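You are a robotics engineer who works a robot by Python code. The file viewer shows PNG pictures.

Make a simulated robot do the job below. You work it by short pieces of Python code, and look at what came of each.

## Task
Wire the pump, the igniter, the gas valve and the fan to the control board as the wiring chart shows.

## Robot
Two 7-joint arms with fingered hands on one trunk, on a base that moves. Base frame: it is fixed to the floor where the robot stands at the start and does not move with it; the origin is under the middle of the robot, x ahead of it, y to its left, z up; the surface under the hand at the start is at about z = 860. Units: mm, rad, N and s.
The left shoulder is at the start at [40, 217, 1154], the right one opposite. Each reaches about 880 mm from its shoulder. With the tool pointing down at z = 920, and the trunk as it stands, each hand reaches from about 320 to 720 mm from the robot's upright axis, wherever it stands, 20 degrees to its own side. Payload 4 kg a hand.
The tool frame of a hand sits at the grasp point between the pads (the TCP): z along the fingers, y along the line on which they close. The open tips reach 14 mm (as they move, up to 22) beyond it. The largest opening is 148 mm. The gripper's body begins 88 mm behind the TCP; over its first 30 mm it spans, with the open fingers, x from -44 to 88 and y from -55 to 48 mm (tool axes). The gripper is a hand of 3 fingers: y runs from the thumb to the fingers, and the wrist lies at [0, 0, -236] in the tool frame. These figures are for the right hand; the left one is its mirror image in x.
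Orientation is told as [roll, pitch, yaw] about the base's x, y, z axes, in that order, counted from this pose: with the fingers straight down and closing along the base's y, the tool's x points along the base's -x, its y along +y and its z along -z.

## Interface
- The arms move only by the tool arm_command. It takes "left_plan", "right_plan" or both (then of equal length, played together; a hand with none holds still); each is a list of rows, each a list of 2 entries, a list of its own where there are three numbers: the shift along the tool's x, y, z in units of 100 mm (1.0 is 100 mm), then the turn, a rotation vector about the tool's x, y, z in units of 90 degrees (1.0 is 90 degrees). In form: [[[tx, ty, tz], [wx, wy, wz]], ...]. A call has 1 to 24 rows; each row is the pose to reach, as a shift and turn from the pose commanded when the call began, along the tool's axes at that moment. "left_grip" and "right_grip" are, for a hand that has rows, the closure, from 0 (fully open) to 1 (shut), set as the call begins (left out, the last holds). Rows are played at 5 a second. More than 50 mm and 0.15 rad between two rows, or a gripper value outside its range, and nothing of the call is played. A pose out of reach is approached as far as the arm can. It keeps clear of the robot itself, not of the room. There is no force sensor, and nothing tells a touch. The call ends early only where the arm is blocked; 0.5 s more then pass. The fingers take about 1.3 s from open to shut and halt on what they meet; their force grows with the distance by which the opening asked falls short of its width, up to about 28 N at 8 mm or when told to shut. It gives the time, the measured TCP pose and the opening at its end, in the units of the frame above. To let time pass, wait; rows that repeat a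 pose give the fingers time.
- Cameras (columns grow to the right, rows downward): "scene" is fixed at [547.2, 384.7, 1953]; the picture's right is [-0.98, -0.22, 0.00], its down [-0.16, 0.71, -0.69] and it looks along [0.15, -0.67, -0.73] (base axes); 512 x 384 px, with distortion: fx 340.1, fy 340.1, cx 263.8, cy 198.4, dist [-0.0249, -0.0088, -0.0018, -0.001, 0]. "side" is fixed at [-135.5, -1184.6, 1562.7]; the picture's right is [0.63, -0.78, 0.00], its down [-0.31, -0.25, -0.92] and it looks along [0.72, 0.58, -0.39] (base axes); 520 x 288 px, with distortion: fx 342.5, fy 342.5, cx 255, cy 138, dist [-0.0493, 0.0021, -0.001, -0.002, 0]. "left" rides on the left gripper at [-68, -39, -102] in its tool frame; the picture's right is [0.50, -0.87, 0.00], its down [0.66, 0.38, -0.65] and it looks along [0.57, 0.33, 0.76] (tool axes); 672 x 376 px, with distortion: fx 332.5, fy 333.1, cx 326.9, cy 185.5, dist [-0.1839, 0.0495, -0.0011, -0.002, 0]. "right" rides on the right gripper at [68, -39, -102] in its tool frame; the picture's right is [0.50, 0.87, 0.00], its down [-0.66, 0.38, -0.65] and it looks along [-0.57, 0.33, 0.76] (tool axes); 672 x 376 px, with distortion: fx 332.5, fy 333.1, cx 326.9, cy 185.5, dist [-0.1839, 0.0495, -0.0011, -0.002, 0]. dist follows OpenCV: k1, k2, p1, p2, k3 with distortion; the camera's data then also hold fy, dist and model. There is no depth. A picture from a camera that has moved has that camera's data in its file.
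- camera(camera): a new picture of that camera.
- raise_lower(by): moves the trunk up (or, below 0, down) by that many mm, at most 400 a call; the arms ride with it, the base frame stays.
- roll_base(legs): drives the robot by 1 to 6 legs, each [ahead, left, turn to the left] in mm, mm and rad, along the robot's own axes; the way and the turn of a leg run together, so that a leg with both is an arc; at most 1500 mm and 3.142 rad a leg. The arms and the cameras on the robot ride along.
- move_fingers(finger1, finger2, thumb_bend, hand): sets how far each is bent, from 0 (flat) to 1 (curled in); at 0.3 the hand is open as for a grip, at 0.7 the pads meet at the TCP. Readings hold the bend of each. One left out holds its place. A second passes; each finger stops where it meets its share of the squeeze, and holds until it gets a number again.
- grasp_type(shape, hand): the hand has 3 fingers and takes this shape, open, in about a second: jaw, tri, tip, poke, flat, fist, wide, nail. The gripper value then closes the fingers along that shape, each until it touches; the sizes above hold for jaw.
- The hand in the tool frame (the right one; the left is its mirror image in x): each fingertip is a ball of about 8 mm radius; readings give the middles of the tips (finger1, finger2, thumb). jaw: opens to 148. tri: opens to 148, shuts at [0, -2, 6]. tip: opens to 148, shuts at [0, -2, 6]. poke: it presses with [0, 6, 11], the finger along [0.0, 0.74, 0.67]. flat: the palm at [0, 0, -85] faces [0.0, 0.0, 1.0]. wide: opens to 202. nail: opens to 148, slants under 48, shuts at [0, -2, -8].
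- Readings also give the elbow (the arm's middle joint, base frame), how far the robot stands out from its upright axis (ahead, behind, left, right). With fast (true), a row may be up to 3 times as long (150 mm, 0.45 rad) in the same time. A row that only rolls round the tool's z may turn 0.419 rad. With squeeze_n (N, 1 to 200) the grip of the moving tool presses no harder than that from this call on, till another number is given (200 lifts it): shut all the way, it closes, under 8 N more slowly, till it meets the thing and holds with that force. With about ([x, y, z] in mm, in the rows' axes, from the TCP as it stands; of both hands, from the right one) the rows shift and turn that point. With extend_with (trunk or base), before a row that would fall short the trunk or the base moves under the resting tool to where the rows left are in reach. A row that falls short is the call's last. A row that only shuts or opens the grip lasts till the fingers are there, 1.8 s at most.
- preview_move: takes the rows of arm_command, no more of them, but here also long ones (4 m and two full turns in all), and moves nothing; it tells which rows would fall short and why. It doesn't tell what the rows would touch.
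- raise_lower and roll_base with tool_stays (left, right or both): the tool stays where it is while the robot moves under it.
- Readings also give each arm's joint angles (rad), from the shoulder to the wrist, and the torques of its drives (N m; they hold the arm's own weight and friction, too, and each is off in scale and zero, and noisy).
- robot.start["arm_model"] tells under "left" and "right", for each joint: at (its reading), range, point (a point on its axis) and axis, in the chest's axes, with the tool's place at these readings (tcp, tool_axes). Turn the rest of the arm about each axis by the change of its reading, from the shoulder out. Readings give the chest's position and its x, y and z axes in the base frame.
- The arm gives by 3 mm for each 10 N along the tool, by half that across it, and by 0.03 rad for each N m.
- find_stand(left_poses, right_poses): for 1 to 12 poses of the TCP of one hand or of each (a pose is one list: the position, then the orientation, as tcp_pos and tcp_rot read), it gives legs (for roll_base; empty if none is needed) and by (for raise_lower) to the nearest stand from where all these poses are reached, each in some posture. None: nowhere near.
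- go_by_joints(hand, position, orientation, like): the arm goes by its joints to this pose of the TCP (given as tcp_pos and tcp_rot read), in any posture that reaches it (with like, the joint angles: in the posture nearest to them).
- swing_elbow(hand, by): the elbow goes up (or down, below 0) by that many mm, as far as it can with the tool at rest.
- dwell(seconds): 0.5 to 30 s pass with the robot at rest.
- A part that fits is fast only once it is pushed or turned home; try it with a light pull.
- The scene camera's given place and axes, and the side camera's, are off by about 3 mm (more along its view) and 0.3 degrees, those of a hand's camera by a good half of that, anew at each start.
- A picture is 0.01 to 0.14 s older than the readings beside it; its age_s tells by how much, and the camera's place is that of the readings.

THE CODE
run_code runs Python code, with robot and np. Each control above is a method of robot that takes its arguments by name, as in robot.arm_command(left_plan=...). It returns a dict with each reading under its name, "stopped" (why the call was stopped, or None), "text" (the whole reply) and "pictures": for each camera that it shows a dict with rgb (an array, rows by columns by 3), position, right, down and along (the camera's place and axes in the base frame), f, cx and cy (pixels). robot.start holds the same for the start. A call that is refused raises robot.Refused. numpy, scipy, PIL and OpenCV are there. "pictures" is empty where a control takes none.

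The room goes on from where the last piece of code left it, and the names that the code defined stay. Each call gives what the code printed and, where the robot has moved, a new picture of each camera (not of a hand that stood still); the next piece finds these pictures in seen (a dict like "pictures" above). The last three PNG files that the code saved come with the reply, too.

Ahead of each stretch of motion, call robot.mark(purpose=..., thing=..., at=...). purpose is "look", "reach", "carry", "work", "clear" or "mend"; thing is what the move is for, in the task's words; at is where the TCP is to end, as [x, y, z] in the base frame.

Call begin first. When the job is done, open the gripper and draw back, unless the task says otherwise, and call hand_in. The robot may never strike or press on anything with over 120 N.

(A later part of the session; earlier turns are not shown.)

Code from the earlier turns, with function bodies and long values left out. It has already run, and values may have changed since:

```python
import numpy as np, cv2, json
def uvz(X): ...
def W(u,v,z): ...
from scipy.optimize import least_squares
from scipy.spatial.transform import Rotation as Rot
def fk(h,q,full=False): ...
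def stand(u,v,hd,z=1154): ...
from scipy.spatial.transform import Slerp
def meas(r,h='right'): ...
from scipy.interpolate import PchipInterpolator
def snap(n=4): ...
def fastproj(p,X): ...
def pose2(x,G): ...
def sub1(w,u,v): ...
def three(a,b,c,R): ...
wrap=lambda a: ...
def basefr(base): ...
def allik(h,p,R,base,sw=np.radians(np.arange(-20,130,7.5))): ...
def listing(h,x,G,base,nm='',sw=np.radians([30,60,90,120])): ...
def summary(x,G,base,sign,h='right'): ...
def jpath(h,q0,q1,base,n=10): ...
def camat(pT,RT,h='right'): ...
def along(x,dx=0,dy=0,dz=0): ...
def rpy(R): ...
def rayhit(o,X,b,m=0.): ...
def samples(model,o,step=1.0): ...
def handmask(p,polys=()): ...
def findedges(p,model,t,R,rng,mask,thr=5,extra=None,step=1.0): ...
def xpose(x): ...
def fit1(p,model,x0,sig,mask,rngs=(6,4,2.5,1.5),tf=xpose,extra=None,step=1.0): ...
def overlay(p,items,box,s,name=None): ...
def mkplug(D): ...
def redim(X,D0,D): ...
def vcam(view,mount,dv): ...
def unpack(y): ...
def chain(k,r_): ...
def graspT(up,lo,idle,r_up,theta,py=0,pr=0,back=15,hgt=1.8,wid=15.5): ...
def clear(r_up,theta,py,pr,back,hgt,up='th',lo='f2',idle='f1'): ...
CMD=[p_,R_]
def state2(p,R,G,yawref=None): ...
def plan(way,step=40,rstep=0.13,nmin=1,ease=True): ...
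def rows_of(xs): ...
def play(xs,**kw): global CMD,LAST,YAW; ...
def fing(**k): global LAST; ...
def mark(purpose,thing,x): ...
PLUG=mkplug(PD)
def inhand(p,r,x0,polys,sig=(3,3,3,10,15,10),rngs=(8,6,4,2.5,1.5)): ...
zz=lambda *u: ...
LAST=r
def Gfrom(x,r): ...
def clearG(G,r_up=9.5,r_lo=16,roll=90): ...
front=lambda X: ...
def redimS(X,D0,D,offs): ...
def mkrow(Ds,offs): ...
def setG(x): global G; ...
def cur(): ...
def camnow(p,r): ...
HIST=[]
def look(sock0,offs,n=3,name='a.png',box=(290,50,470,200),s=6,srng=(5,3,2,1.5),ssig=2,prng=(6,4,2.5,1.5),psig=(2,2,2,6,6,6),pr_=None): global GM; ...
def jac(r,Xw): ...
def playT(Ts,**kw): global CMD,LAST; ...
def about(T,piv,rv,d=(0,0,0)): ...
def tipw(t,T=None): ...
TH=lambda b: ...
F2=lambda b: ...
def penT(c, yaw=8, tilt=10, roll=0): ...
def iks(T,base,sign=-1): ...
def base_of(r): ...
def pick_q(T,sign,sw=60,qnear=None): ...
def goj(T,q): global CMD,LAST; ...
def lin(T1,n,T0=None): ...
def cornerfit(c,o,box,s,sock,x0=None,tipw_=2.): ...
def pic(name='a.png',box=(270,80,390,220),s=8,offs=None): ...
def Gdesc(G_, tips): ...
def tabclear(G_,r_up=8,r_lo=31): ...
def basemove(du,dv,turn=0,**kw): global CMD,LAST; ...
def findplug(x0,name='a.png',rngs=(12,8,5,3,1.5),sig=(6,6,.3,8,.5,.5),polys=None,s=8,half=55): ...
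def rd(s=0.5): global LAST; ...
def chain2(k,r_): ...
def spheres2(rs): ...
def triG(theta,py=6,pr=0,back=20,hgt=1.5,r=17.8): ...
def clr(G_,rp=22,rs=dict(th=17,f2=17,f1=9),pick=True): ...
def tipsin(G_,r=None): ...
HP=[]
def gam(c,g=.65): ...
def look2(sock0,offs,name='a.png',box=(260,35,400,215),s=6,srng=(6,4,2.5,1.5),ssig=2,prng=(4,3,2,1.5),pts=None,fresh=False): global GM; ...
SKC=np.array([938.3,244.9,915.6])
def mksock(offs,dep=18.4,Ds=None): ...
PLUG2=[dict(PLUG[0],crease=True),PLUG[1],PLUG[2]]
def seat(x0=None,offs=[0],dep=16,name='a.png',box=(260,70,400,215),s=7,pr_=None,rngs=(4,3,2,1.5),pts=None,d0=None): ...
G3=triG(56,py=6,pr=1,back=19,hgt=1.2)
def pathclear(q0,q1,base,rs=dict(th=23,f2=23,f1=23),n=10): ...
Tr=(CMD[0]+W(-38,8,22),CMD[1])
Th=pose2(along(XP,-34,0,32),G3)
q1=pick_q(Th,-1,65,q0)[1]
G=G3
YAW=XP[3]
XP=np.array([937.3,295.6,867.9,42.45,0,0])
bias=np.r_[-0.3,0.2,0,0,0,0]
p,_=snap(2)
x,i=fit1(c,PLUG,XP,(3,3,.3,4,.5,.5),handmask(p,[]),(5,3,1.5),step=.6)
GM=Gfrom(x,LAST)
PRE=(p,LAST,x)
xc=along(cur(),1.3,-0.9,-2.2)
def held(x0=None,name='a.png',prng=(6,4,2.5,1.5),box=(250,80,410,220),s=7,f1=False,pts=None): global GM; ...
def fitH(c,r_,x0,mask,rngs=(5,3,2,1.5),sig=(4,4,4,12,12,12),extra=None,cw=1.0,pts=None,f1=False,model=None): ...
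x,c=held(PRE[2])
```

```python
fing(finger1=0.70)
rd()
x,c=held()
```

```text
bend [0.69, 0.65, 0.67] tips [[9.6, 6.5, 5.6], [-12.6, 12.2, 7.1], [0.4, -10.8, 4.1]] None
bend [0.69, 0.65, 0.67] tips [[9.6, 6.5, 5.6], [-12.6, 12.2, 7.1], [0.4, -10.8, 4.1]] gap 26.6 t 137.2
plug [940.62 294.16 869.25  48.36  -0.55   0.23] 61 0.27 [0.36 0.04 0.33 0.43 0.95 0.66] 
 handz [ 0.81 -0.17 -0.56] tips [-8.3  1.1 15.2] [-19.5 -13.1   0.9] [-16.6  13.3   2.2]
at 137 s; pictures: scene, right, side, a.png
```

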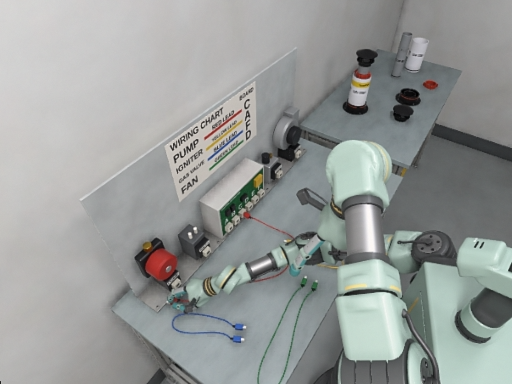

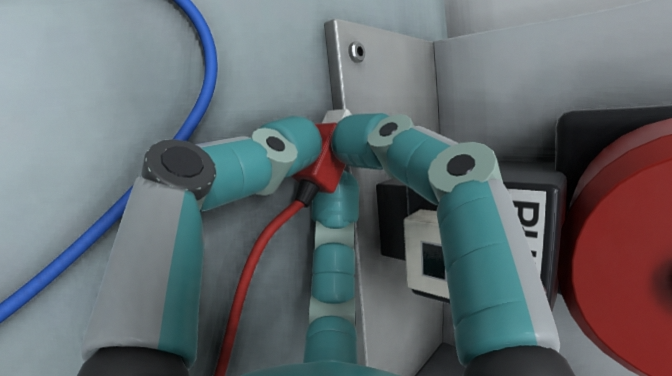

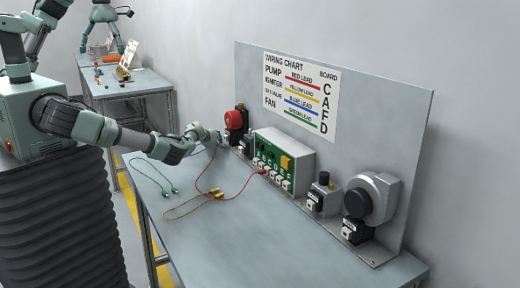

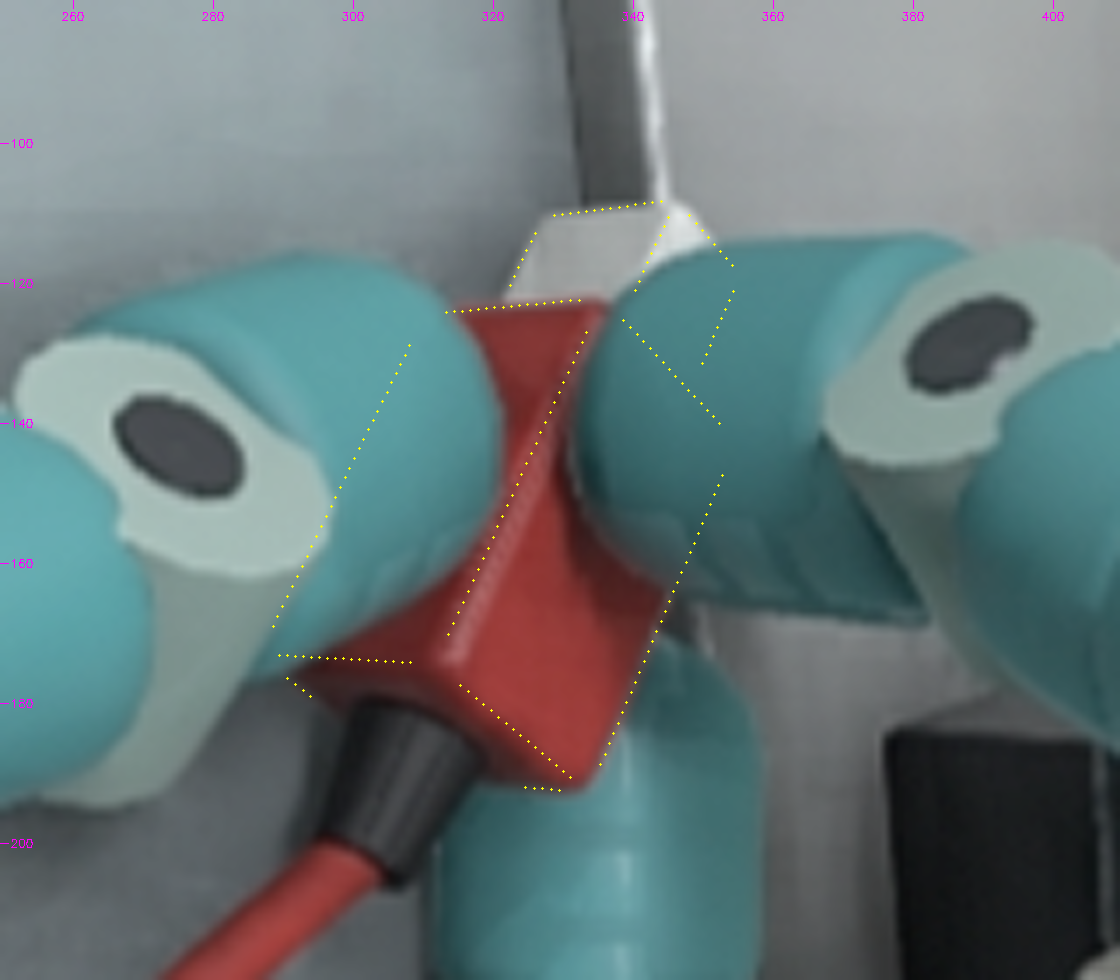

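```python
setG(x+np.r_[uvz(CMD[0]-meas(LAST)[0])*[1,1,0],0,0,0]+[0,0,-1.5,0,0,0]);YAW=48;b0=base_of(LAST)
for w in ([925,280,895,45,5,0],[900,260,925,35,30,0],[890,250,940,25,55,0],[885,245,945,15,70,0],[885,245,935,0,90,0],np.r_[SKC,0,90,0]):
    print(w,'\n  -',summary(w,G,b0,-1),'\n  +',summary(w,G,b0,1))
Tp=pose2([885,245,935,0,90,0],G)
for w in ([900,260,925,35,30,0],[890,250,940,25,55,0]):
    qa=pick_q(pose2(w,G),-1,55)[1];qb=pick_q(Tp,1,70)[1];print(qa,qb);pathclear(qa,qb,b0,dict(th=14,f2=16,f1=9),6)
```

```text
[925, 280, 895, 45, 5, 0] 
  - 15:0.6,-1.1,1.4 z979 | 30:0.6,-1.0,1.6 z994 | 45:0.7,-1.0,1.8 z1017 | 60:0.7,-0.9,2.0 z1047 | 75:0.7,-0.8,2.2 z1082 | 90:0.7,-0.7,2.4 z1120 | 105:0.6,-0.6,2.7 z1158 | 120:0.5,-0.5,3.0 z1193 q4=1.21 
  + 75:-2.9,0.8,-1.4 z1082 | 90:-2.8,0.7,-1.1 z1120 | 105:-2.8,0.6,-0.8 z1158 q4=1.21
[900, 260, 925, 35, 30, 0] 
  - 15:0.8,-1.3,1.9 z970 | 30:0.8,-1.2,2.0 z987 | 45:0.9,-1.1,2.2 z1014 | 60:0.9,-0.9,2.3 z1050 | 75:0.9,-0.8,2.5 z1091 | 90:0.8,-0.7,2.8 z1136 | 120:0.4,-0.4,-2.9 z1222 q4=1.40 
  + 45:-2.8,1.1,-1.5 z1014 | 60:-2.8,0.9,-1.3 z1050 | 75:-2.7,0.8,-1.0 z1091 | 90:-2.7,0.7,-0.7 z1136 | 105:-2.7,0.5,-0.4 z1180 q4=1.40
[890, 250, 940, 25, 55, 0] 
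  - 15:0.9,-1.2,2.2 z954 | 30:0.9,-1.1,2.3 z972 | 45:0.9,-0.9,2.5 z1001 | 60:0.9,-0.8,2.7 z1038 | 75:0.8,-0.6,2.9 z1081 | 105:0.3,-0.4,-2.5 z1174 | 120:-0.1,-0.4,-2.0 z1217 q4=1.49 
  + 30:-2.8,1.1,-1.4 z972 | 45:-2.7,0.9,-1.1 z1001 | 60:-2.7,0.8,-0.8 z1038 | 75:-2.7,0.6,-0.5 z1081 | 90:-2.8,0.5,-0.1 z1127 | 120:2.9,0.4,0.9 z1217 q4=1.49
[885, 245, 945, 15, 70, 0] 
  - 15:0.8,-1.0,2.4 z935 | 30:0.8,-0.9,2.6 z954 | 45:0.7,-0.8,2.9 z983 | 75:0.4,-0.6,-2.7 z1065 | 90:0.1,-0.6,-2.3 z1113 | 105:-0.1,-0.6,-1.9 z1160 | 120:-0.2,-0.7,-1.5 z1204 q4=1.56 
  + 30:-2.8,0.9,-1.0 z954 | 45:-2.9,0.8,-0.6 z983 | 105:2.8,0.6,1.0 z1160 | 120:2.6,0.7,1.3 z1204 q4=1.56
[885, 245, 935, 0, 90, 0] 
  - 15:0.3,-0.6,2.9 z913 | 30:0.1,-0.6,-2.9 z930 | 45:-0.1,-0.6,-2.5 z957 | 60:-0.2,-0.7,-2.1 z993 | 75:-0.3,-0.8,-1.8 z1034 | 90:-0.3,-0.9,-1.5 z1078 | 105:-0.2,-1.0,-1.2 z1123 q4=1.55 
  + 45:2.8,0.6,0.3 z957 | 60:2.6,0.7,0.7 z993 | 75:2.5,0.8,1.0 z1034 | 90:2.4,0.9,1.2 z1078 | 105:2.4,1.0,1.4 z1123 q4=1.55
[938.3 244.9 915.6   0.   90.    0. ] 
  - 15:0.5,-0.4,2.7 z936 | 45:-0.1,-0.4,-2.6 z973 | 60:-0.3,-0.5,-2.1 z1002 | 75:-0.4,-0.6,-1.7 z1036 | 90:-0.4,-0.7,-1.4 z1072 | 105:-0.4,-0.8,-1.1 z1108 | 120:-0.3,-0.9,-0.9 z1142 q4=1.26 
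  + 45:2.8,0.4,0.4 z973 | 60:2.6,0.5,0.8 z1002 | 75:2.4,0.6,1.2 z1036 | 90:2.4,0.7,1.4 z1072 | 105:2.3,0.8,1.6 z1108 | 120:2.3,0.9,1.8 z1142 q4=1.26
[ 0.89  0.47 -0.88  1.4   0.89 -0.98  2.29] [ 0.81  0.57 -1.18  1.55  2.52  0.75  0.86]
  tcp [885. 248. 936.] low 45 f21 umax 912 f11 elbow [ 586. -112. 1038.]
  tcp [832. 303. 954.] low 58 f21 umax 862 f11 elbow [ 583. -119. 1035.]
  tcp [800. 331. 989.] low 82 f20 umax 832 f10 elbow [ 580. -125. 1031.]
  tcp [ 797.  332. 1022.] low 107 f20 umax 828 f11 elbow [ 577. -132. 1028.]
  tcp [ 818.  313. 1031.] low 93 wrist umax 849 f11 elbow [ 574. -138. 1026.]
  tcp [ 849.  279. 1003.] low 78 wrist umax 875 f11 elbow [ 570. -145. 1023.]
  tcp [866. 235. 939.] low 39 f20 umax 886 f11 elbow [ 567. -152. 1020.]
[ 0.81  0.54 -0.82  1.49  0.9  -0.8   2.62] [ 0.81  0.57 -1.18  1.55  2.52  0.75  0.86]
  tcp [875. 237. 949.] low 53 f21 umax 904 f11 elbow [ 573. -143. 1025.]
  tcp [829. 285. 972.] low 71 f20 umax 861 f11 elbow [ 572. -144. 1024.]
  tcp [ 804.  309. 1005.] low 96 f20 umax 837 f11 elbow [ 571. -146. 1024.]
  tcp [ 805.  311. 1030.] low 103 wrist umax 837 f11 elbow [ 570. -147. 1023.]
  tcp [ 825.  296. 1032.] low 89 wrist umax 855 f11 elbow [ 569. -149. 1022.]
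  tcp [ 852.  269. 1001.] low 76 wrist umax 877 f11 elbow [ 568. -150. 1021.]
  tcp [866. 235. 939.] low 39 f20 umax 886 f11 elbow [ 567. -152. 1020.]
at 137 s; pictures: none, as the robot has not moved
```

```python
mark('carry','red lead, pump end',np.r_[SKC,0,90,0])
play(plan([[930,284,890,46,3,0],[905,262,922,36,28,0],[890,250,940,25,55,0]],step=35))
x,c=held()
G=GM;Tp=pose2([885,245,932,0,90,0],G);qb=pick_q(Tp,1,70)[1];print(qb)
if abs(tipsin(GM)[1][2])<5 and abs(tipsin(GM)[2][2])<5:
    goj(Tp,qb);YAW=0
    play(plan([[908,245,918,0,90,0]],step=15))
```

```text
cmd [890. 250. 940.  25.  55.   0.] meas [890.92 249.95 940.48  25.05  54.99   0.02] 
  q [0.789, 0.515, -0.759, 1.499, 0.904, -0.85, 2.59] elbow [ 567. -139. 1017.] tips [[9.6, 6.5, 5.6], [-12.6, 12.2, 7.1], [0.4, -10.8, 4.1]] t 139.8
plug [891.31 248.97 941.18  25.28  58.81  -1.25] 52 0.16 [0.18 0.23 0.42 0.59 1.29 0.66] 
 handz [ 0.82 -0.2  -0.54] tips [-8.5  2.  14.9] [-19.3 -13.3   1.5] [-16.8  13.2   1. ]
[ 0.82  0.56 -1.2   1.55  2.54  0.81  0.76]
Traceback (most recent call last):
  File "code116", line 6, in <module>
    goj(Tp,qb);YAW=0
    ~~~^^^^^^^
  File "code64", line 10, in goj
    r=robot.go_by_joints(hand=H,position=T[0].tolist(),orientation=rpy(T[1]).tolist(),like=list(map(float,q)));LAST=r;CMD=[T[0].copy(),T[1].copy()]
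Refused: it found no way there; nothing moved
at 140 s; pictures: scene, right, side, a.png
```

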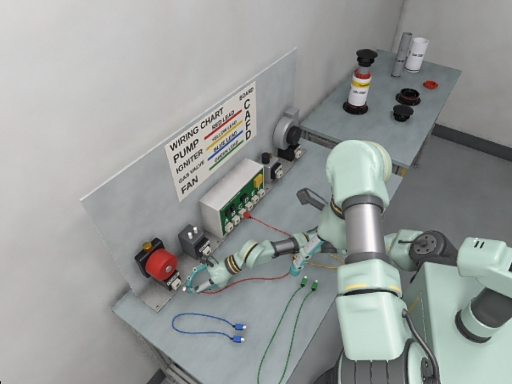

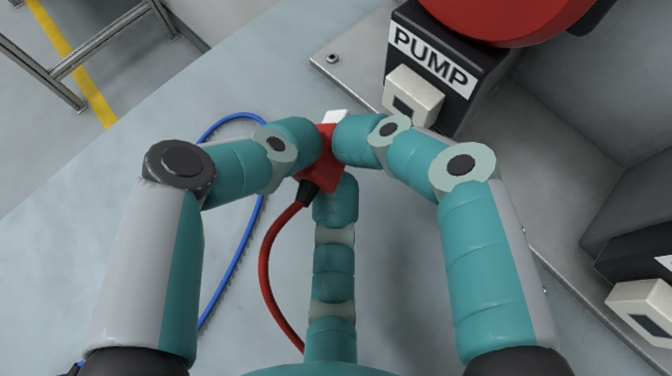

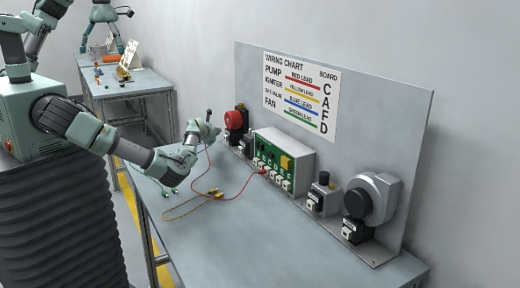

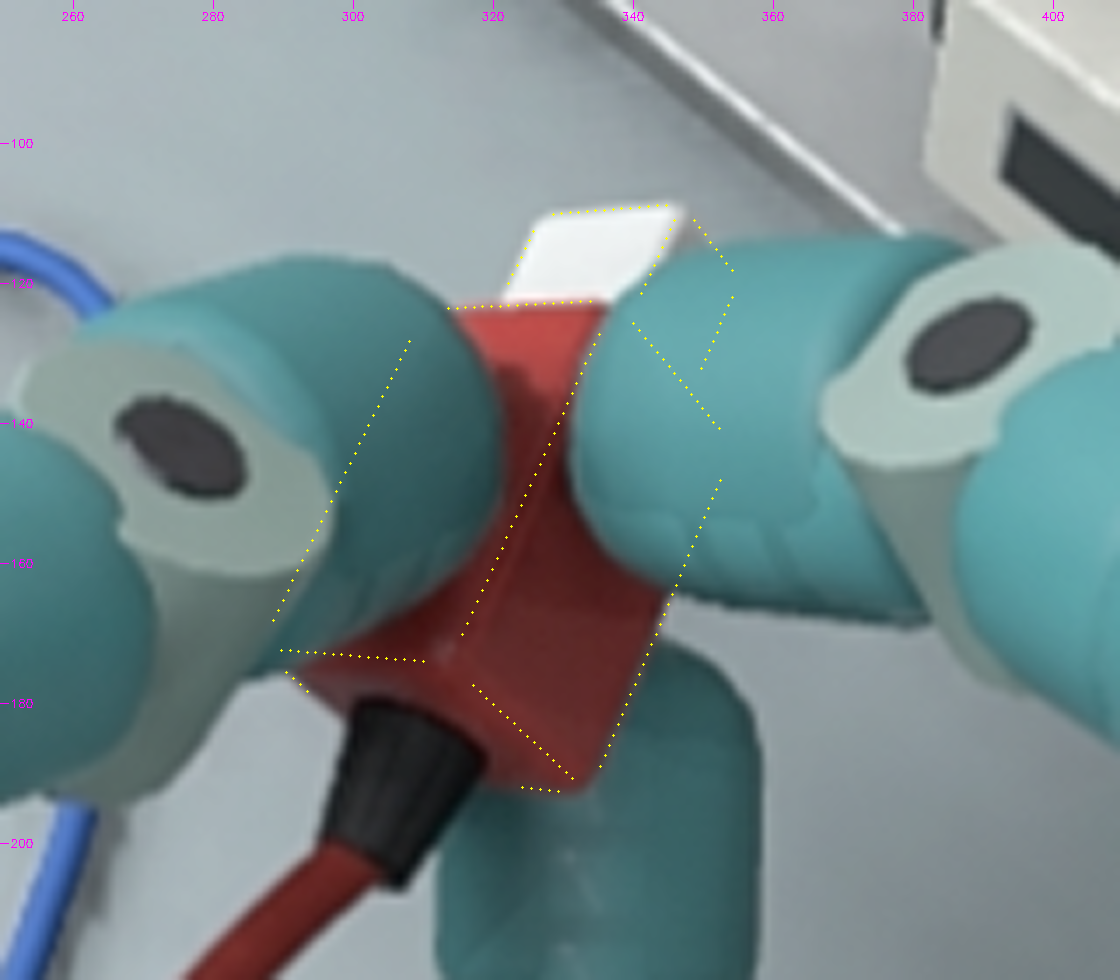

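```python
YAW=25
for bv in (160,200,240,280,320):
    st_=stand(159,bv,21.65,1234);print('BASE',bv)
    for w in ([890,250,940,25,59,0],[900,245,925,0,90,0],np.r_[SKC,0,90,0]): print('   -',summary(w,G,st_,-1))
xs=plan([[895,245,925,0,90,0],np.r_[SKC,0,90,0]]);print(robot.preview_move(right_plan=rows_of(xs))['text'])
```

```text
BASE 160
   - 15:1.0,-1.2,2.1 z946 | 30:1.0,-1.1,2.2 z964 | 45:1.0,-0.9,2.4 z993 | 60:0.9,-0.7,2.6 z1032 | 75:0.8,-0.6,2.8 z1076 | 105:0.1,-0.4,-2.5 z1172 | 120:-0.3,-0.4,-1.9 z1216 q4=1.55
   - 15:0.5,-0.6,2.7 z913 | 45:0.0,-0.6,-2.7 z957 | 60:-0.1,-0.6,-2.3 z992 | 75:-0.3,-0.7,-1.9 z1033 | 90:-0.3,-0.8,-1.6 z1077 | 105:-0.3,-0.9,-1.3 z1121 | 120:-0.2,-1.1,-1.0 z1162 q4=1.55
   - 15:0.6,-0.5,2.6 z929 | 30:0.4,-0.4,3.0 z944 | 45:0.1,-0.4,-2.8 z968 | 60:-0.2,-0.5,-2.3 z1000 | 75:-0.4,-0.5,-1.9 z1036 | 90:-0.4,-0.7,-1.5 z1075 | 105:-0.4,-0.8,-1.2 z1114 | 120:-0.4,-0.9,-1.0 z1150 q4=1.35
BASE 200
   - 15:1.1,-1.3,2.1 z942 | 30:1.1,-1.1,2.2 z960 | 45:1.1,-0.9,2.3 z990 | 60:1.0,-0.7,2.5 z1029 | 75:0.9,-0.5,2.7 z1075 | 105:0.1,-0.3,-2.6 z1172 q4=1.58
   - 15:0.6,-0.7,2.6 z908 | 30:0.4,-0.6,3.0 z925 | 45:0.2,-0.5,-2.9 z953 | 60:-0.1,-0.5,-2.4 z989 | 75:-0.3,-0.6,-2.0 z1031 | 90:-0.4,-0.7,-1.6 z1076 | 105:-0.4,-0.9,-1.3 z1121 | 120:-0.3,-1.0,-1.0 z1162 q4=1.59
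   - 15:0.7,-0.6,2.4 z924 | 30:0.6,-0.5,2.8 z939 | 45:0.2,-0.4,-3.0 z964 | 60:-0.1,-0.4,-2.4 z996 | 75:-0.4,-0.5,-1.9 z1034 | 90:-0.5,-0.6,-1.5 z1074 | 105:-0.5,-0.7,-1.2 z1114 | 120:-0.4,-0.9,-0.9 z1152 q4=1.40
BASE 240
   - 15:1.2,-1.3,2.0 z940 | 30:1.2,-1.1,2.1 z959 | 45:1.2,-0.9,2.2 z989 | 60:1.2,-0.7,2.3 z1028 | 75:1.1,-0.5,2.5 z1074 | 90:0.8,-0.3,2.9 z1123 | 105:0.1,-0.2,-2.6 z1172 q4=1.60
   - 15:0.8,-0.7,2.5 z905 | 30:0.6,-0.6,2.8 z923 | 60:-0.0,-0.5,-2.5 z987 | 75:-0.3,-0.5,-2.0 z1029 | 90:-0.4,-0.7,-1.6 z1075 | 105:-0.5,-0.8,-1.3 z1120 | 120:-0.4,-1.0,-1.0 z1163 q4=1.63
   - 15:0.9,-0.6,2.3 z920 | 30:0.7,-0.5,2.6 z936 | 60:-0.0,-0.3,-2.6 z994 | 75:-0.4,-0.4,-2.0 z1032 | 90:-0.6,-0.5,-1.5 z1073 | 105:-0.6,-0.7,-1.2 z1114 | 120:-0.5,-0.8,-0.9 z1153 q4=1.43
BASE 280
   - 15:1.3,-1.4,2.0 z939 | 30:1.3,-1.2,2.0 z958 | 45:1.3,-0.9,2.1 z988 | 60:1.3,-0.7,2.2 z1028 | 75:1.2,-0.5,2.3 z1074 | 90:1.0,-0.3,2.6 z1123 | 105:0.2,-0.1,-2.8 z1172 q4=1.60
   - 15:1.0,-0.7,2.4 z904 | 30:0.8,-0.6,2.6 z921 | 45:0.5,-0.5,3.0 z950 | 60:0.1,-0.4,-2.7 z986 | 75:-0.3,-0.4,-2.1 z1029 | 90:-0.5,-0.6,-1.6 z1075 | 105:-0.6,-0.7,-1.3 z1120 | 120:-0.5,-0.9,-1.0 z1163 q4=1.64
   - 15:1.0,-0.7,2.2 z919 | 30:0.9,-0.5,2.4 z935 | 45:0.7,-0.4,2.8 z960 | 60:0.2,-0.3,-2.8 z993 | 75:-0.4,-0.3,-2.0 z1032 | 90:-0.7,-0.4,-1.5 z1073 | 105:-0.7,-0.6,-1.1 z1114 | 120:-0.7,-0.8,-0.9 z1153 q4=1.45
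BASE 320
   - 15:1.4,-1.4,1.9 z941 | 30:1.4,-1.2,1.9 z960 | 45:1.4,-1.0,2.0 z990 | 60:1.4,-0.7,2.0 z1029 | 75:1.4,-0.5,2.1 z1074 | 90:1.4,-0.3,2.2 z1123 | 105:0.7,-0.1,2.9 z1172 q4=1.59
   - 15:1.1,-0.8,2.3 z904 | 30:1.0,-0.6,2.4 z922 | 45:0.8,-0.4,2.7 z950 | 60:0.4,-0.3,-3.0 z986 | 75:-0.3,-0.3,-2.2 z1029 | 90:-0.6,-0.5,-1.6 z1075 | 105:-0.7,-0.6,-1.2 z1120 | 120:-0.7,-0.8,-0.9 z1163 q4=1.64
   - 15:1.2,-0.7,2.1 z919 | 30:1.1,-0.6,2.3 z935 | 45:1.0,-0.4,2.5 z960 | 75:-0.4,-0.2,-2.1 z1032 | 90:-0.8,-0.4,-1.4 z1073 | 105:-0.9,-0.5,-1.1 z1114 | 120:-0.8,-0.7,-0.8 z1153 q4=1.45
every row is in reach
right fingertips at the last pose, as now bent (base frame): [[949.0, -124.0, 918.0], [944.0, -107.0, 902.0], [947.0, -108.0, 929.0]]
at 140 s; pictures: scene, side
```

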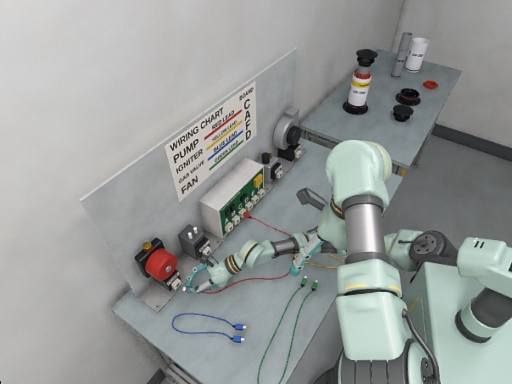

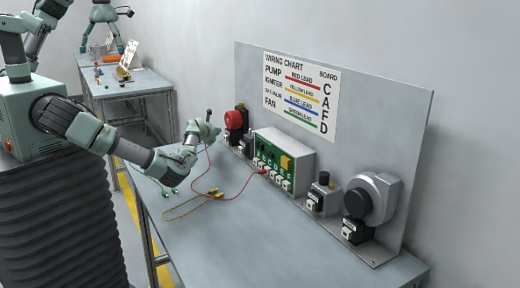

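```python
q0=np.array(LAST['right_joint angles']);done=False
for xe,sw in (([885,245,945,0,90,0],75),([880,235,950,0,90,0],90),([870,225,955,0,88,0],60)):
    Tp=pose2(xe,G);qb=pick_q(Tp,1,sw)[1];print(xe,qb);pathclear(q0,qb,b0,dict(th=14,f2=16,f1=9),4)
    try: goj(Tp,qb);done=True;YAW=0;break
    except robot.Refused as e: print('refused',e)
```

```text
[885, 245, 945, 0, 90, 0] [ 0.93  0.59 -1.35  1.58  2.53  0.88  0.85]
  tcp [875. 237. 955.] low 59 f21 umax 903 f11 elbow [ 569. -138. 1019.]
  tcp [ 807.  311. 1006.] low 99 f20 umax 839 f11 elbow [ 574. -140. 1026.]
  tcp [ 795.  324. 1052.] low 117 wrist umax 827 f11 elbow [ 579. -143. 1034.]
  tcp [ 834.  296. 1039.] low 98 wrist umax 861 f11 elbow [ 583. -146. 1042.]
  tcp [866. 238. 949.] low 49 f20 umax 886 f11 elbow [ 587. -150. 1050.]
refused it found no way there; nothing moved
[880, 235, 950, 0, 90, 0] [ 1.13  0.64 -1.66  1.63  2.48  0.99  1.07]
  tcp [875. 237. 955.] low 59 f21 umax 903 f11 elbow [ 569. -138. 1019.]
  tcp [ 797.  321. 1010.] low 103 f20 umax 831 f10 elbow [ 582. -140. 1038.]
  tcp [ 776.  338. 1053.] low 124 wrist umax 810 f10 elbow [ 593. -143. 1058.]
  tcp [ 815.  308. 1039.] low 105 wrist umax 844 f11 elbow [ 602. -148. 1078.]
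  tcp [861. 228. 954.] low 54 f20 umax 881 f11 elbow [ 610. -155. 1098.]
refused it found no way there; nothing moved
[870, 225, 955, 0, 88, 0] [ 0.72  0.59 -1.01  1.71  2.67  0.87  0.46]
  tcp [875. 237. 955.] low 59 f21 umax 903 f11 elbow [ 569. -138. 1019.]
  tcp [ 807.  301. 1018.] low 108 f20 umax 839 f11 elbow [ 565. -145. 1015.]
  tcp [ 800.  298. 1077.] low 120 wrist umax 831 f11 elbow [ 561. -152. 1012.]
  tcp [ 839.  261. 1063.] low 106 wrist umax 865 f11 elbow [ 556. -159. 1009.]
  tcp [851. 218. 960.] low 59 f20 umax 871 f11 elbow [ 552. -166. 1006.]
refused it found no way there; nothing moved
at 140 s; pictures: scene, side
```

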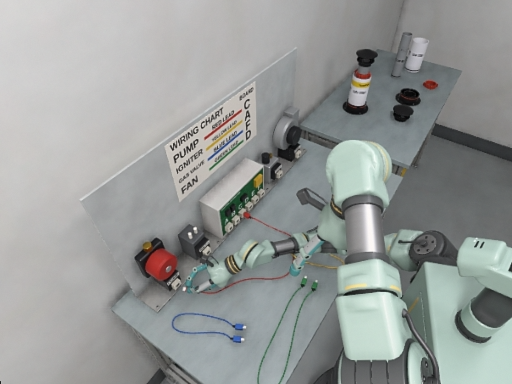

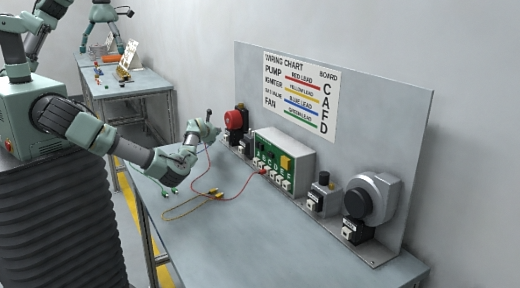

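```python
for bv,bu,zz_ in ((102,159,1330),(200,159,1330),(300,159,1330),(380,159,1330),(380,159,1234),(440,159,1234),(300,80,1234),(300,80,1290),(380,100,1260)):
    st_=stand(bu,bv,21.65,zz_);print('BASE',bu,bv,zz_)
    for w in ([890,250,940,25,59,0],[900,245,925,0,90,0],np.r_[SKC,0,90,0]): print('   -',summary(w,G,st_,-1))
```

```text
BASE 159 102 1330
   - 15:0.9,-0.8,1.9 z1035 | 30:0.9,-0.7,2.0 z1049 | 45:0.9,-0.6,2.2 z1070 | 60:0.7,-0.4,2.5 z1099 | 75:0.5,-0.3,3.0 z1132 | 90:0.1,-0.3,-2.7 z1167 | 105:-0.3,-0.3,-2.1 z1203 | 120:-0.5,-0.4,-1.6 z1236 q4=1.23
   - 15:0.2,-0.2,2.8 z1015 | 30:-0.5,-0.2,-2.6 z1026 | 45:-0.7,-0.4,-2.1 z1044 | 60:-0.7,-0.5,-1.7 z1067 | 75:-0.7,-0.6,-1.5 z1094 | 90:-0.6,-0.8,-1.3 z1123 | 105:-0.5,-0.9,-1.0 z1152 | 120:-0.4,-1.0,-0.8 z1180 q4=1.13
   - 15:1.2,-0.1,1.7 z1041 | 30:-1.2,-0.1,-2.0 z1049 | 45:-1.2,-0.2,-1.6 z1063 | 60:-1.1,-0.3,-1.4 z1080 | 75:-1.0,-0.5,-1.2 z1100 | 90:-0.8,-0.6,-1.1 z1121 | 105:-0.7,-0.7,-0.9 z1143 | 120:-0.5,-0.8,-0.7 z1163 q4=0.85
BASE 159 200 1330
   - 15:1.1,-1.0,1.7 z1021 | 30:1.1,-0.8,1.8 z1036 | 45:1.1,-0.6,2.0 z1060 | 60:1.1,-0.5,2.2 z1091 | 75:0.9,-0.3,2.5 z1127 | 105:-0.5,-0.2,-2.0 z1204 | 120:-0.8,-0.4,-1.5 z1240 q4=1.36
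   - 15:0.9,-0.3,2.1 z998 | 30:0.5,-0.2,2.7 z1011 | 45:-0.4,-0.2,-2.5 z1031 | 60:-0.8,-0.3,-1.9 z1057 | 75:-0.8,-0.5,-1.5 z1088 | 90:-0.8,-0.7,-1.3 z1121 | 105:-0.7,-0.8,-1.0 z1153 | 120:-0.6,-1.0,-0.8 z1184 q4=1.29
   - 15:1.3,-0.3,1.6 z1018 | 30:1.2,-0.1,1.9 z1029 | 45:-0.9,-0.1,-2.1 z1045 | 60:-1.2,-0.2,-1.5 z1067 | 75:-1.1,-0.4,-1.2 z1092 | 90:-1.0,-0.5,-1.1 z1119 | 105:-0.9,-0.7,-0.9 z1146 | 120:-0.7,-0.8,-0.7 z1171 q4=1.06
BASE 159 300 1330
   - 15:1.3,-1.2,1.6 z1019 | 30:1.4,-1.0,1.6 z1034 | 45:1.4,-0.8,1.7 z1058 | 60:1.5,-0.5,1.7 z1089 | 75:1.6,-0.3,1.7 z1126 | 90:1.7,-0.1,1.7 z1165 | 105:-1.7,-0.1,-1.1 z1204 | 120:-1.4,-0.3,-1.0 z1240 q4=1.38
   - 15:1.4,-0.5,1.7 z994 | 30:1.4,-0.3,1.8 z1007 | 45:1.2,-0.1,2.1 z1027 | 60:-0.9,-0.1,-1.9 z1054 | 75:-1.2,-0.3,-1.3 z1086 | 90:-1.1,-0.5,-1.1 z1120 | 105:-1.0,-0.7,-0.9 z1153 | 120:-0.9,-0.9,-0.7 z1185 q4=1.34
   - 15:1.6,-0.5,1.5 z1012 | 30:1.7,-0.3,1.5 z1023 | 45:2.0,-0.2,1.3 z1040 | 60:-2.6,-0.1,-0.2 z1063 | 75:-1.7,-0.2,-0.8 z1090 | 90:-1.4,-0.4,-0.8 z1118 | 105:-1.2,-0.6,-0.7 z1146 | 120:-1.0,-0.8,-0.6 z1173 q4=1.12
BASE 159 380 1330
   - 15:1.5,-1.3,1.5 z1026 | 30:1.6,-1.1,1.5 z1040 | 45:1.7,-0.9,1.5 z1063 | 60:1.8,-0.7,1.4 z1093 | 75:2.0,-0.5,1.3 z1128 | 90:2.4,-0.3,1.0 z1166 | 120:-2.1,-0.3,-0.4 z1239 q4=1.31
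   - 15:1.6,-0.7,1.6 z997 | 30:1.7,-0.5,1.6 z1010 | 45:1.9,-0.3,1.5 z1030 | 60:2.4,-0.1,1.0 z1056 | 75:-2.2,-0.2,-0.4 z1087 | 90:-1.7,-0.4,-0.7 z1120 | 105:-1.4,-0.6,-0.7 z1153 | 120:-1.2,-0.8,-0.6 z1184 q4=1.31
   - 15:1.7,-0.7,1.4 z1016 | 30:1.9,-0.5,1.4 z1027 | 45:2.2,-0.4,1.2 z1044 | 60:2.8,-0.3,0.7 z1066 | 75:-2.6,-0.3,0.1 z1091 | 90:-2.0,-0.4,-0.3 z1119 | 105:-1.6,-0.6,-0.4 z1146 | 120:-1.3,-0.7,-0.4 z1172 q4=1.07
BASE 159 380 1234
   - 15:1.5,-1.5,1.8 z946 | 30:1.6,-1.3,1.8 z965 | 45:1.6,-1.0,1.8 z994 | 60:1.7,-0.8,1.8 z1032 | 75:1.7,-0.6,1.8 z1076 | 90:1.9,-0.3,1.6 z1124 | 105:2.7,-0.1,0.9 z1172 | 120:-2.0,-0.2,-0.4 z1216 q4=1.54
   - 15:1.3,-0.9,2.1 z907 | 30:1.3,-0.7,2.2 z924 | 45:1.2,-0.5,2.4 z952 | 60:0.9,-0.3,2.7 z988 | 75:-0.0,-0.2,-2.5 z1030 | 90:-0.9,-0.3,-1.5 z1075 | 105:-1.0,-0.5,-1.1 z1121 | 120:-0.9,-0.7,-0.8 z1163 q4=1.61
   - 15:1.4,-0.8,2.0 z922 | 30:1.4,-0.6,2.1 z938 | 45:1.4,-0.4,2.1 z963 | 60:1.3,-0.2,2.3 z995 | 75:-0.1,-0.0,-2.5 z1033 | 90:-1.2,-0.2,-1.1 z1074 | 105:-1.2,-0.4,-0.8 z1114 | 120:-1.1,-0.7,-0.6 z1152 q4=1.42
BASE 159 440 1234
   - 15:1.6,-1.6,1.7 z956 | 30:1.7,-1.4,1.7 z974 | 45:1.8,-1.1,1.7 z1002 | 60:1.9,-0.9,1.6 z1038 | 75:2.0,-0.7,1.5 z1080 | 90:2.3,-0.5,1.3 z1125 | 120:-2.5,-0.3,0.1 z1213 q4=1.45
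   - 15:1.5,-1.0,2.0 z913 | 30:1.5,-0.8,2.0 z930 | 45:1.6,-0.6,2.0 z957 | 60:1.6,-0.3,2.0 z992 | 75:1.8,-0.1,1.9 z1033 | 90:-1.6,-0.2,-0.8 z1077 | 105:-1.4,-0.4,-0.7 z1121 | 120:-1.2,-0.6,-0.6 z1162 q4=1.54
   - 15:1.5,-1.0,1.9 z930 | 30:1.6,-0.7,1.9 z945 | 45:1.7,-0.5,1.8 z969 | 60:1.9,-0.3,1.7 z1000 | 75:2.6,-0.1,1.1 z1036 | 90:-2.2,-0.2,-0.2 z1075 | 105:-1.6,-0.4,-0.4 z1114 | 120:-1.4,-0.6,-0.4 z1150 q4=1.35
BASE 80 300 1234
   - 15:1.4,-1.3,1.7 z990 | 30:1.5,-1.1,1.7 z1005 | 45:1.6,-0.9,1.7 z1027 | 60:1.7,-0.7,1.7 z1057 | 75:1.9,-0.5,1.7 z1091 | 90:2.2,-0.3,1.5 z1128 | 105:2.9,-0.2,0.9 z1165 | 120:-2.4,-0.2,0.0 z1200 q4=1.18
   - 15:1.2,-0.7,2.1 z942 | 30:1.2,-0.5,2.2 z957 | 45:1.1,-0.3,2.4 z980 | 60:0.7,-0.2,2.9 z1010 | 75:-0.4,-0.1,-2.0 z1044 | 90:-0.9,-0.3,-1.3 z1082 | 105:-0.9,-0.5,-1.0 z1119 | 120:-0.9,-0.6,-0.7 z1154 q4=1.27
   - 15:1.4,-0.6,1.8 z970 | 30:1.5,-0.5,1.9 z982 | 45:1.6,-0.3,1.9 z1000 | 60:1.9,-0.1,1.7 z1023 | 75:-2.2,-0.1,-0.3 z1050 | 90:-1.6,-0.2,-0.6 z1079 | 105:-1.3,-0.4,-0.6 z1108 | 120:-1.1,-0.6,-0.4 z1135 q4=1.01
BASE 80 300 1290
   - 15:1.4,-1.1,1.5 z1037 | 30:1.5,-1.0,1.5 z1049 | 45:1.7,-0.8,1.5 z1068 | 60:1.8,-0.6,1.5 z1093 | 75:2.1,-0.5,1.3 z1122 | 90:2.5,-0.3,1.1 z1153 | 120:-2.3,-0.3,-0.0 z1212 q4=1.04
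   - 15:1.4,-0.6,1.7 z996 | 30:1.5,-0.4,1.7 z1007 | 45:1.7,-0.2,1.7 z1026 | 60:2.3,-0.1,1.2 z1050 | 75:-1.7,-0.1,-0.8 z1077 | 90:-1.4,-0.3,-0.8 z1107 | 105:-1.2,-0.5,-0.7 z1137 | 120:-1.0,-0.7,-0.5 z1165 q4=1.09
   - 15:1.8,-0.6,1.3 z1032 | 30:2.0,-0.4,1.3 z1040 | 45:2.4,-0.3,1.0 z1052 | 75:-2.6,-0.3,0.2 z1085 | 90:-2.0,-0.4,-0.1 z1105 | 105:-1.7,-0.5,-0.2 z1124 | 120:-1.4,-0.6,-0.2 z1143 q4=0.76
BASE 100 380 1260
   - 15:1.5,-1.4,1.6 z1004 | 30:1.6,-1.2,1.6 z1018 | 45:1.7,-1.0,1.6 z1040 | 60:1.9,-0.8,1.5 z1069 | 75:2.1,-0.6,1.4 z1103 | 90:2.5,-0.4,1.1 z1139 | 120:-2.5,-0.4,0.1 z1209 q4=1.18
   - 15:1.5,-0.8,1.8 z958 | 30:1.5,-0.6,1.9 z972 | 45:1.6,-0.4,1.9 z994 | 60:1.8,-0.2,1.8 z1023 | 75:-2.8,-0.1,0.3 z1056 | 90:-1.7,-0.2,-0.6 z1092 | 105:-1.4,-0.4,-0.6 z1128 | 120:-1.2,-0.6,-0.5 z1162 q4=1.27
   - 15:1.6,-0.7,1.6 z985 | 30:1.8,-0.6,1.6 z996 | 45:2.0,-0.4,1.5 z1013 | 60:2.4,-0.3,1.2 z1036 | 90:-2.2,-0.3,-0.0 z1090 | 105:-1.7,-0.4,-0.2 z1118 | 120:-1.4,-0.6,-0.2 z1145 q4=1.01
at 140 s; pictures: none, as the robot has not moved
```

```python
def fkw(q,base):
    c,Rb=basefr(base);x,R,pp,aa=fk('right',q,True);u_,_,vt=np.linalg.svd(R);return c+Rb@x,Rb@(u_@vt),c+Rb@pp[3],c+Rb@pp[5]
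def jrows(T1,q1,via=(),step=35,rstep=0.11,q0=None,T0=None,base=None,verbose=True):
    # tool poses whose wrist joints run straight from q0 to q1, while the TCP follows a smooth line through via
    q0=np.array(LAST['right_joint angles']) if q0 is None else q0;T0=CMD if T0 is None else T0;base=base_of(LAST) if base is None else base
    P_=np.array([T0[0]]+[W(*v) for v in via]+[T1[0]]);d=np.r_[0,np.cumsum(np.linalg.norm(np.diff(P_,axis=0),axis=1)+1e-3)];f=PchipInterpolator(d/d[-1],P_,axis=0)
    e0=Rot.from_matrix(fkw(q0,base)[1].T@T0[1]).as_rotvec();e1=Rot.from_matrix(fkw(q1,base)[1].T@T1[1]).as_rotvec()
    ts=np.linspace(0,1,41);out=[];qa=q0[:4].copy()
    for t in ts:
        ql=q0+(q1-q0)*t;qa=least_squares(lambda a:np.r_[fkw(np.r_[a,ql[4:]],base)[0]-f(t),(a-ql[:4])*[8,3,8,3]],qa).x
        q=np.r_[qa,ql[4:]];_,R,el,wr=fkw(q,base);out.append((f(t),R@Rot.from_rotvec(e0*(1-t)+e1*t).as_matrix(),q,el,wr))
    s=np.r_[0,np.cumsum([max(np.linalg.norm(b[0]-a[0])/step,Rot.from_matrix(a[1].T@b[1]).magnitude()/rstep,np.abs(b[2]-a[2]).max()/.2) for a,b in zip(out[:-1],out[1:])])]
    n=int(np.ceil(s[-1]));w=np.r_[.5,np.ones(n-1),.6,.3];tt=np.interp(np.cumsum(w)/w.sum()*s[-1],s,ts);sl=Slerp(ts,Rot.from_matrix([o[1] for o in out]))
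    Ts=[(f(t),sl(t).as_matrix()) for t in tt];Ts[-1]=(T1[0].copy(),T1[1].copy())
    if verbose:
        nm,X,ra=spheres2(dict(th=16,f2=16,f1=12))
        for o in out[::5]:
            Y=np.array([uvz(y) for y in o[0]+X@o[1].T]);k=(Y[:,2]-ra).argmin();j=(Y[:,0]+ra).argmax()
            print('  plug',state2(o[0],o[1],G,YAW).round(),'q',o[2],'elbow z %.0f low %.0f %s umax %.0f'%(o[3][2],Y[k,2]-ra[k]-860,nm[k],Y[j,0]+ra[j]))
        print(len(Ts),'rows')
    return Ts
def rowsT(Ts): return [[(CMD[1].T@(p-CMD[0])/100).tolist(),(Rot.from_matrix(CMD[1].T@R).as_rotvec()/(np.pi/2)).tolist()] for p,R in Ts]
Tp=pose2([895,245,925,0,90,0],G);qb=pick_q(Tp,1,75)[1]
Ts=jrows(Tp,qb,via=[uvz(CMD[0]*.5+Tp[0]*.5)+[-4,0,14]]);print(robot.preview_move(right_plan=rowsT(Ts))['text'])
```

```text
plug [890. 249. 940.  25.  59.  -2.] q [ 0.79  0.51 -0.76  1.49  0.9  -0.85  2.59] elbow z 1017 low 54 f21 umax 906
  plug [886. 251. 945.  30.  64.   1.] q [ 0.81  0.57 -0.83  1.44  1.1  -0.64  2.38] elbow z 1028 low 56 f21 umax 904
  plug [885. 252. 947.  32.  70.   4.] q [ 0.82  0.6  -0.9   1.39  1.3  -0.44  2.17] elbow z 1033 low 52 f20 umax 904
  plug [885. 253. 949.  30.  76.   7.] q [ 0.82  0.62 -0.99  1.35  1.5  -0.23  1.97] elbow z 1034 low 47 f20 umax 904
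  plug [886. 252. 948.  26.  82.   9.] q [ 0.82  0.63 -1.07  1.35  1.7  -0.02  1.76] elbow z 1032 low 43 f20 umax 903
  plug [888. 251. 946.  20.  87.  10.] q [ 0.82  0.62 -1.15  1.36  1.9   0.19  1.55] elbow z 1031 low 39 f20 umax 902
  plug [890. 249. 942.  14.  90.   9.] q [ 0.84  0.61 -1.23  1.4   2.09  0.39  1.34] elbow z 1030 low 35 f20 umax 900
  plug [893. 247. 935.   7.  92.   5.] q [ 0.87  0.59 -1.29  1.45  2.29  0.6   1.14] elbow z 1034 low 32 f20 umax 898
  plug [895. 245. 925.   0.  90.  -0.] q [ 0.91  0.57 -1.35  1.49  2.49  0.81  0.93] elbow z 1042 low 29 f20 umax 897
12 rows
every row is in reach
right fingertips at the last pose, as now bent (base frame): [[909.0, -109.0, 928.0], [904.0, -92.0, 912.0], [907.0, -92.0, 938.0]]
at 140 s; pictures: scene, side
```

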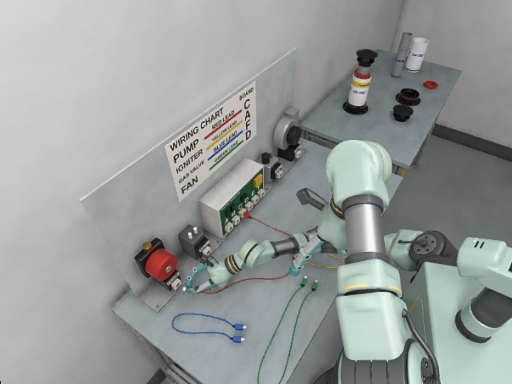

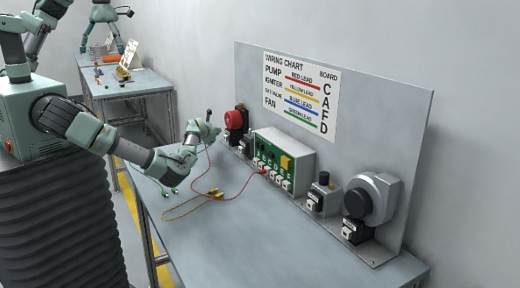

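```python
playT(Ts[:8]);q=LAST['right_joint angles'];print(q,uvz(np.array(LAST['right_elbow'])))
if q[5]>0 and LAST['right_elbow'][2]>975:
    playT(Ts[8:]);YAW=0;print(LAST['right_joint angles'],uvz(np.array(LAST['right_elbow'])))
```

```text
cmd-meas [-0.44 -0.56 -0.79] tips [[9.6, 6.5, 5.6], [-12.6, 12.2, 7.1], [0.4, -10.8, 4.1]] tau [16.4, 2.08, 2.85, 8.6, -0.03, 0.42, 0.05] t 142.0
[0.476, 0.29, -0.365, 1.415, 0.967, -0.344, 2.222] [ 485.92 -100.53  931.7 ]
at 142 s; pictures: scene, right, side
```

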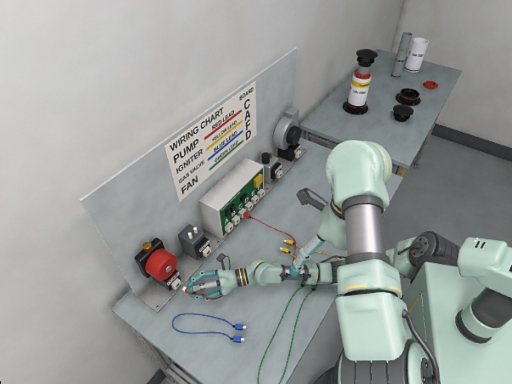

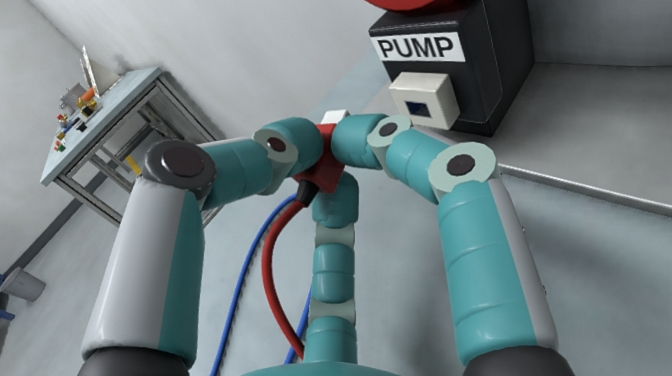

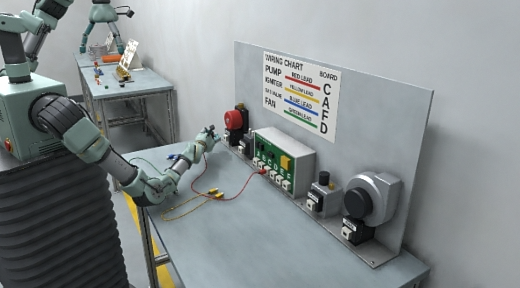

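```python
q0=np.array(LAST['right_joint angles']);print(cur())
Tp=pose2([890,245,935,0,90,0],G);qb=pick_q(Tp,1,75)[1];print(qb);pathclear(q0,qb,b0,dict(th=14,f2=16,f1=9),6)
try: goj(Tp,qb);YAW=0
except robot.Refused as e: print('refused',e)
```

```text
[890.08 249.36 942.07  13.6   90.36   8.91]
[ 0.92  0.58 -1.35  1.53  2.51  0.84  0.89]
  tcp [872. 238. 948.] low 39 f20 umax 898 f11 elbow [487. -98. 933.]
  tcp [ 852.  275. 1003.] low 62 wrist umax 880 f11 elbow [ 508. -103.  950.]
  tcp [ 840.  293. 1037.] low 73 wrist umax 869 f11 elbow [ 528. -109.  967.]
  tcp [ 839.  298. 1048.] low 78 wrist umax 867 f11 elbow [ 545. -116.  986.]
  tcp [ 849.  292. 1033.] low 78 wrist umax 875 f11 elbow [ 561. -125. 1005.]
  tcp [862. 274. 995.] low 74 wrist umax 885 f11 elbow [ 574. -135. 1025.]
  tcp [871. 238. 938.] low 37 f20 umax 891 f11 elbow [ 585. -146. 1045.]
refused it found no way there; nothing moved
at 142 s; pictures: scene, side
```

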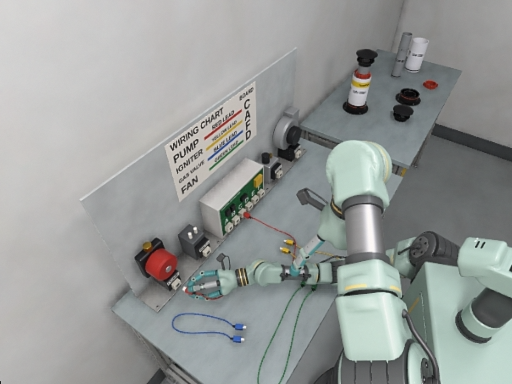

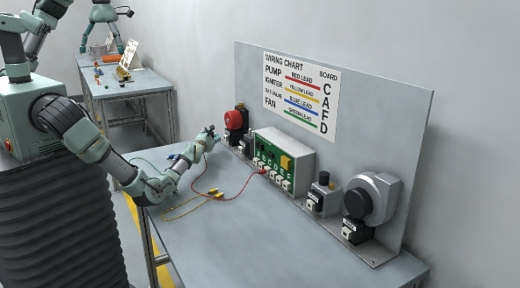

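```python
def bestq(q0,Tg,base,q6min=.4,wdev=3,elz=1000):
    T0=fkw(q0,base)
    def f(q):
        T1=fkw(q,base);sl=Slerp([0,1],Rot.from_matrix([T0[1],T1[1]]));o=[]
        for t in(.25,.5,.75):
            Tm=fkw(q0+(q-q0)*t,base);o+=list(wdev*np.degrees((sl(t).inv()*Rot.from_matrix(Tm[1])).as_rotvec())/3)+list((Tm[0]-T0[0]*(1-t)-T1[0]*t)/30)
        return np.r_[o,(T1[0]-Tg[0])/3,np.degrees(Rot.from_matrix(T1[1].T@Tg[1]).as_rotvec())/3,min(q[5]-q6min,0)*100,min(T1[2][2]-elz,0)/3]
    q=least_squares(f,np.r_[q0[:5],q6min,q0[6]]).x;return q,f(q)
Tg=pose2([885,245,940,0,90,0],G)
for wd in(1,3,6):
    q1,res_=bestq(q0,Tg,b0,.4,wd);T1=fkw(q1,b0);print(wd,q1,state2(T1[0],T1[1],G,0),'dev deg',res_[6:9]*3/wd);pathclear(q0,q1,b0,dict(th=14,f2=16,f1=9),4)
```

```text
1 [ 0.71  0.56 -1.07  1.37  1.77  0.4   1.62] [884.95 248.56 943.61  10.56  98.45  10.51] dev deg [ 7.91 -2.83 -0.16]
  tcp [872. 238. 948.] low 39 f20 umax 898 f11 elbow [487. -98. 933.]
  tcp [857. 264. 971.] low 46 wrist umax 884 f11 elbow [ 506. -111.  948.]
  tcp [850. 272. 978.] low 41 wrist umax 878 f11 elbow [ 522. -125.  964.]
  tcp [854. 263. 968.] low 31 wrist umax 881 f11 elbow [ 537. -140.  981.]
  tcp [867. 236. 943.] low 17 wrist umax 892 f11 elbow [ 549. -156.  999.]
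3 [ 0.72  0.54 -1.06  1.23  0.98  0.4   2.41] [884.42 250.33 944.63  16.67 100.78  14.14] dev deg [ 1.36 -0.25 -0.14]
  tcp [872. 238. 948.] low 39 f20 umax 898 f11 elbow [487. -98. 933.]
  tcp [868. 255. 955.] low 38 wrist umax 895 f11 elbow [ 506. -110.  948.]
  tcp [866. 260. 955.] low 28 wrist umax 893 f11 elbow [ 523. -122.  964.]
  tcp [866. 254. 950.] low 14 wrist umax 893 f11 elbow [ 537. -136.  981.]
  tcp [868. 236. 943.] low -1 wrist umax 896 f11 elbow [ 550. -151.  998.]
6 [ 0.72  0.54 -1.04  1.22  0.9   0.4   2.47] [885.47 250.77 944.53  17.26 100.33  14.73] dev deg [ 0.78  0.3  -0.1 ]
  tcp [872. 238. 948.] low 39 f20 umax 898 f11 elbow [487. -98. 933.]
  tcp [870. 253. 954.] low 38 wrist umax 897 f11 elbow [ 506. -109.  948.]
  tcp [869. 258. 953.] low 26 wrist umax 896 f11 elbow [ 522. -121.  964.]
  tcp [868. 253. 949.] low 13 wrist umax 896 f11 elbow [ 537. -135.  980.]
  tcp [870. 237. 942.] low -2 wrist umax 898 f11 elbow [ 549. -149.  997.]
at 142 s; pictures: none, as the robot has not moved
```

```python
Tg=pose2([880,245,978,0,90,0],G)
for wd in(1,2,5):
    q1,res_=bestq(q0,Tg,b0,.42,wd,1025);T1=fkw(q1,b0);print(wd,q1,state2(T1[0],T1[1],G,0),'dev deg',res_[6:9]*3/wd);pathclear(q0,q1,b0,dict(th=14,f2=16,f1=9),3)
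    try: goj((T1[0],T1[1]),q1);YAW=0;break
    except robot.Refused as e: print('refused',e)
```

```text
1 [ 0.79  0.62 -1.15  1.46  1.86  0.42  1.6 ] [879.73 249.15 982.1   12.89  99.31  11.67] dev deg [ 9.49 -2.87 -0.87]
  tcp [872. 238. 948.] low 39 f20 umax 898 f11 elbow [487. -98. 933.]
  tcp [850. 272. 997.] low 59 wrist umax 878 f11 elbow [ 519. -120.  961.]
  tcp [ 845.  271. 1007.] low 59 wrist umax 873 f11 elbow [ 545. -145.  991.]
  tcp [863. 236. 981.] low 49 wrist umax 889 f11 elbow [ 563. -172. 1023.]
refused it found no way there; nothing moved
2 [ 0.8   0.61 -1.15  1.33  1.14  0.42  2.32] [879.12 250.74 983.2   18.61 101.62  15.51] dev deg [ 3.15 -0.93 -0.89]
  tcp [872. 238. 948.] low 39 f20 umax 898 f11 elbow [487. -98. 933.]
  tcp [863. 264. 977.] low 50 wrist umax 890 f11 elbow [ 519. -119.  961.]
  tcp [858. 264. 985.] low 43 wrist umax 886 f11 elbow [ 545. -142.  991.]
  tcp [864. 236. 981.] low 31 wrist umax 892 f11 elbow [ 565. -168. 1023.]
goj None cmd-meas [-0.83 -0.3   0.75] q [0.796, 0.616, -1.147, 1.346, 1.157, 0.401, 2.306] elbow [ 561. -171. 1023.] tips [[9.6, 6.5, 5.6], [-12.6, 12.2, 7.1], [0.4, -10.8, 4.1]] t 144.0
at 144 s; pictures: scene, right, side
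```

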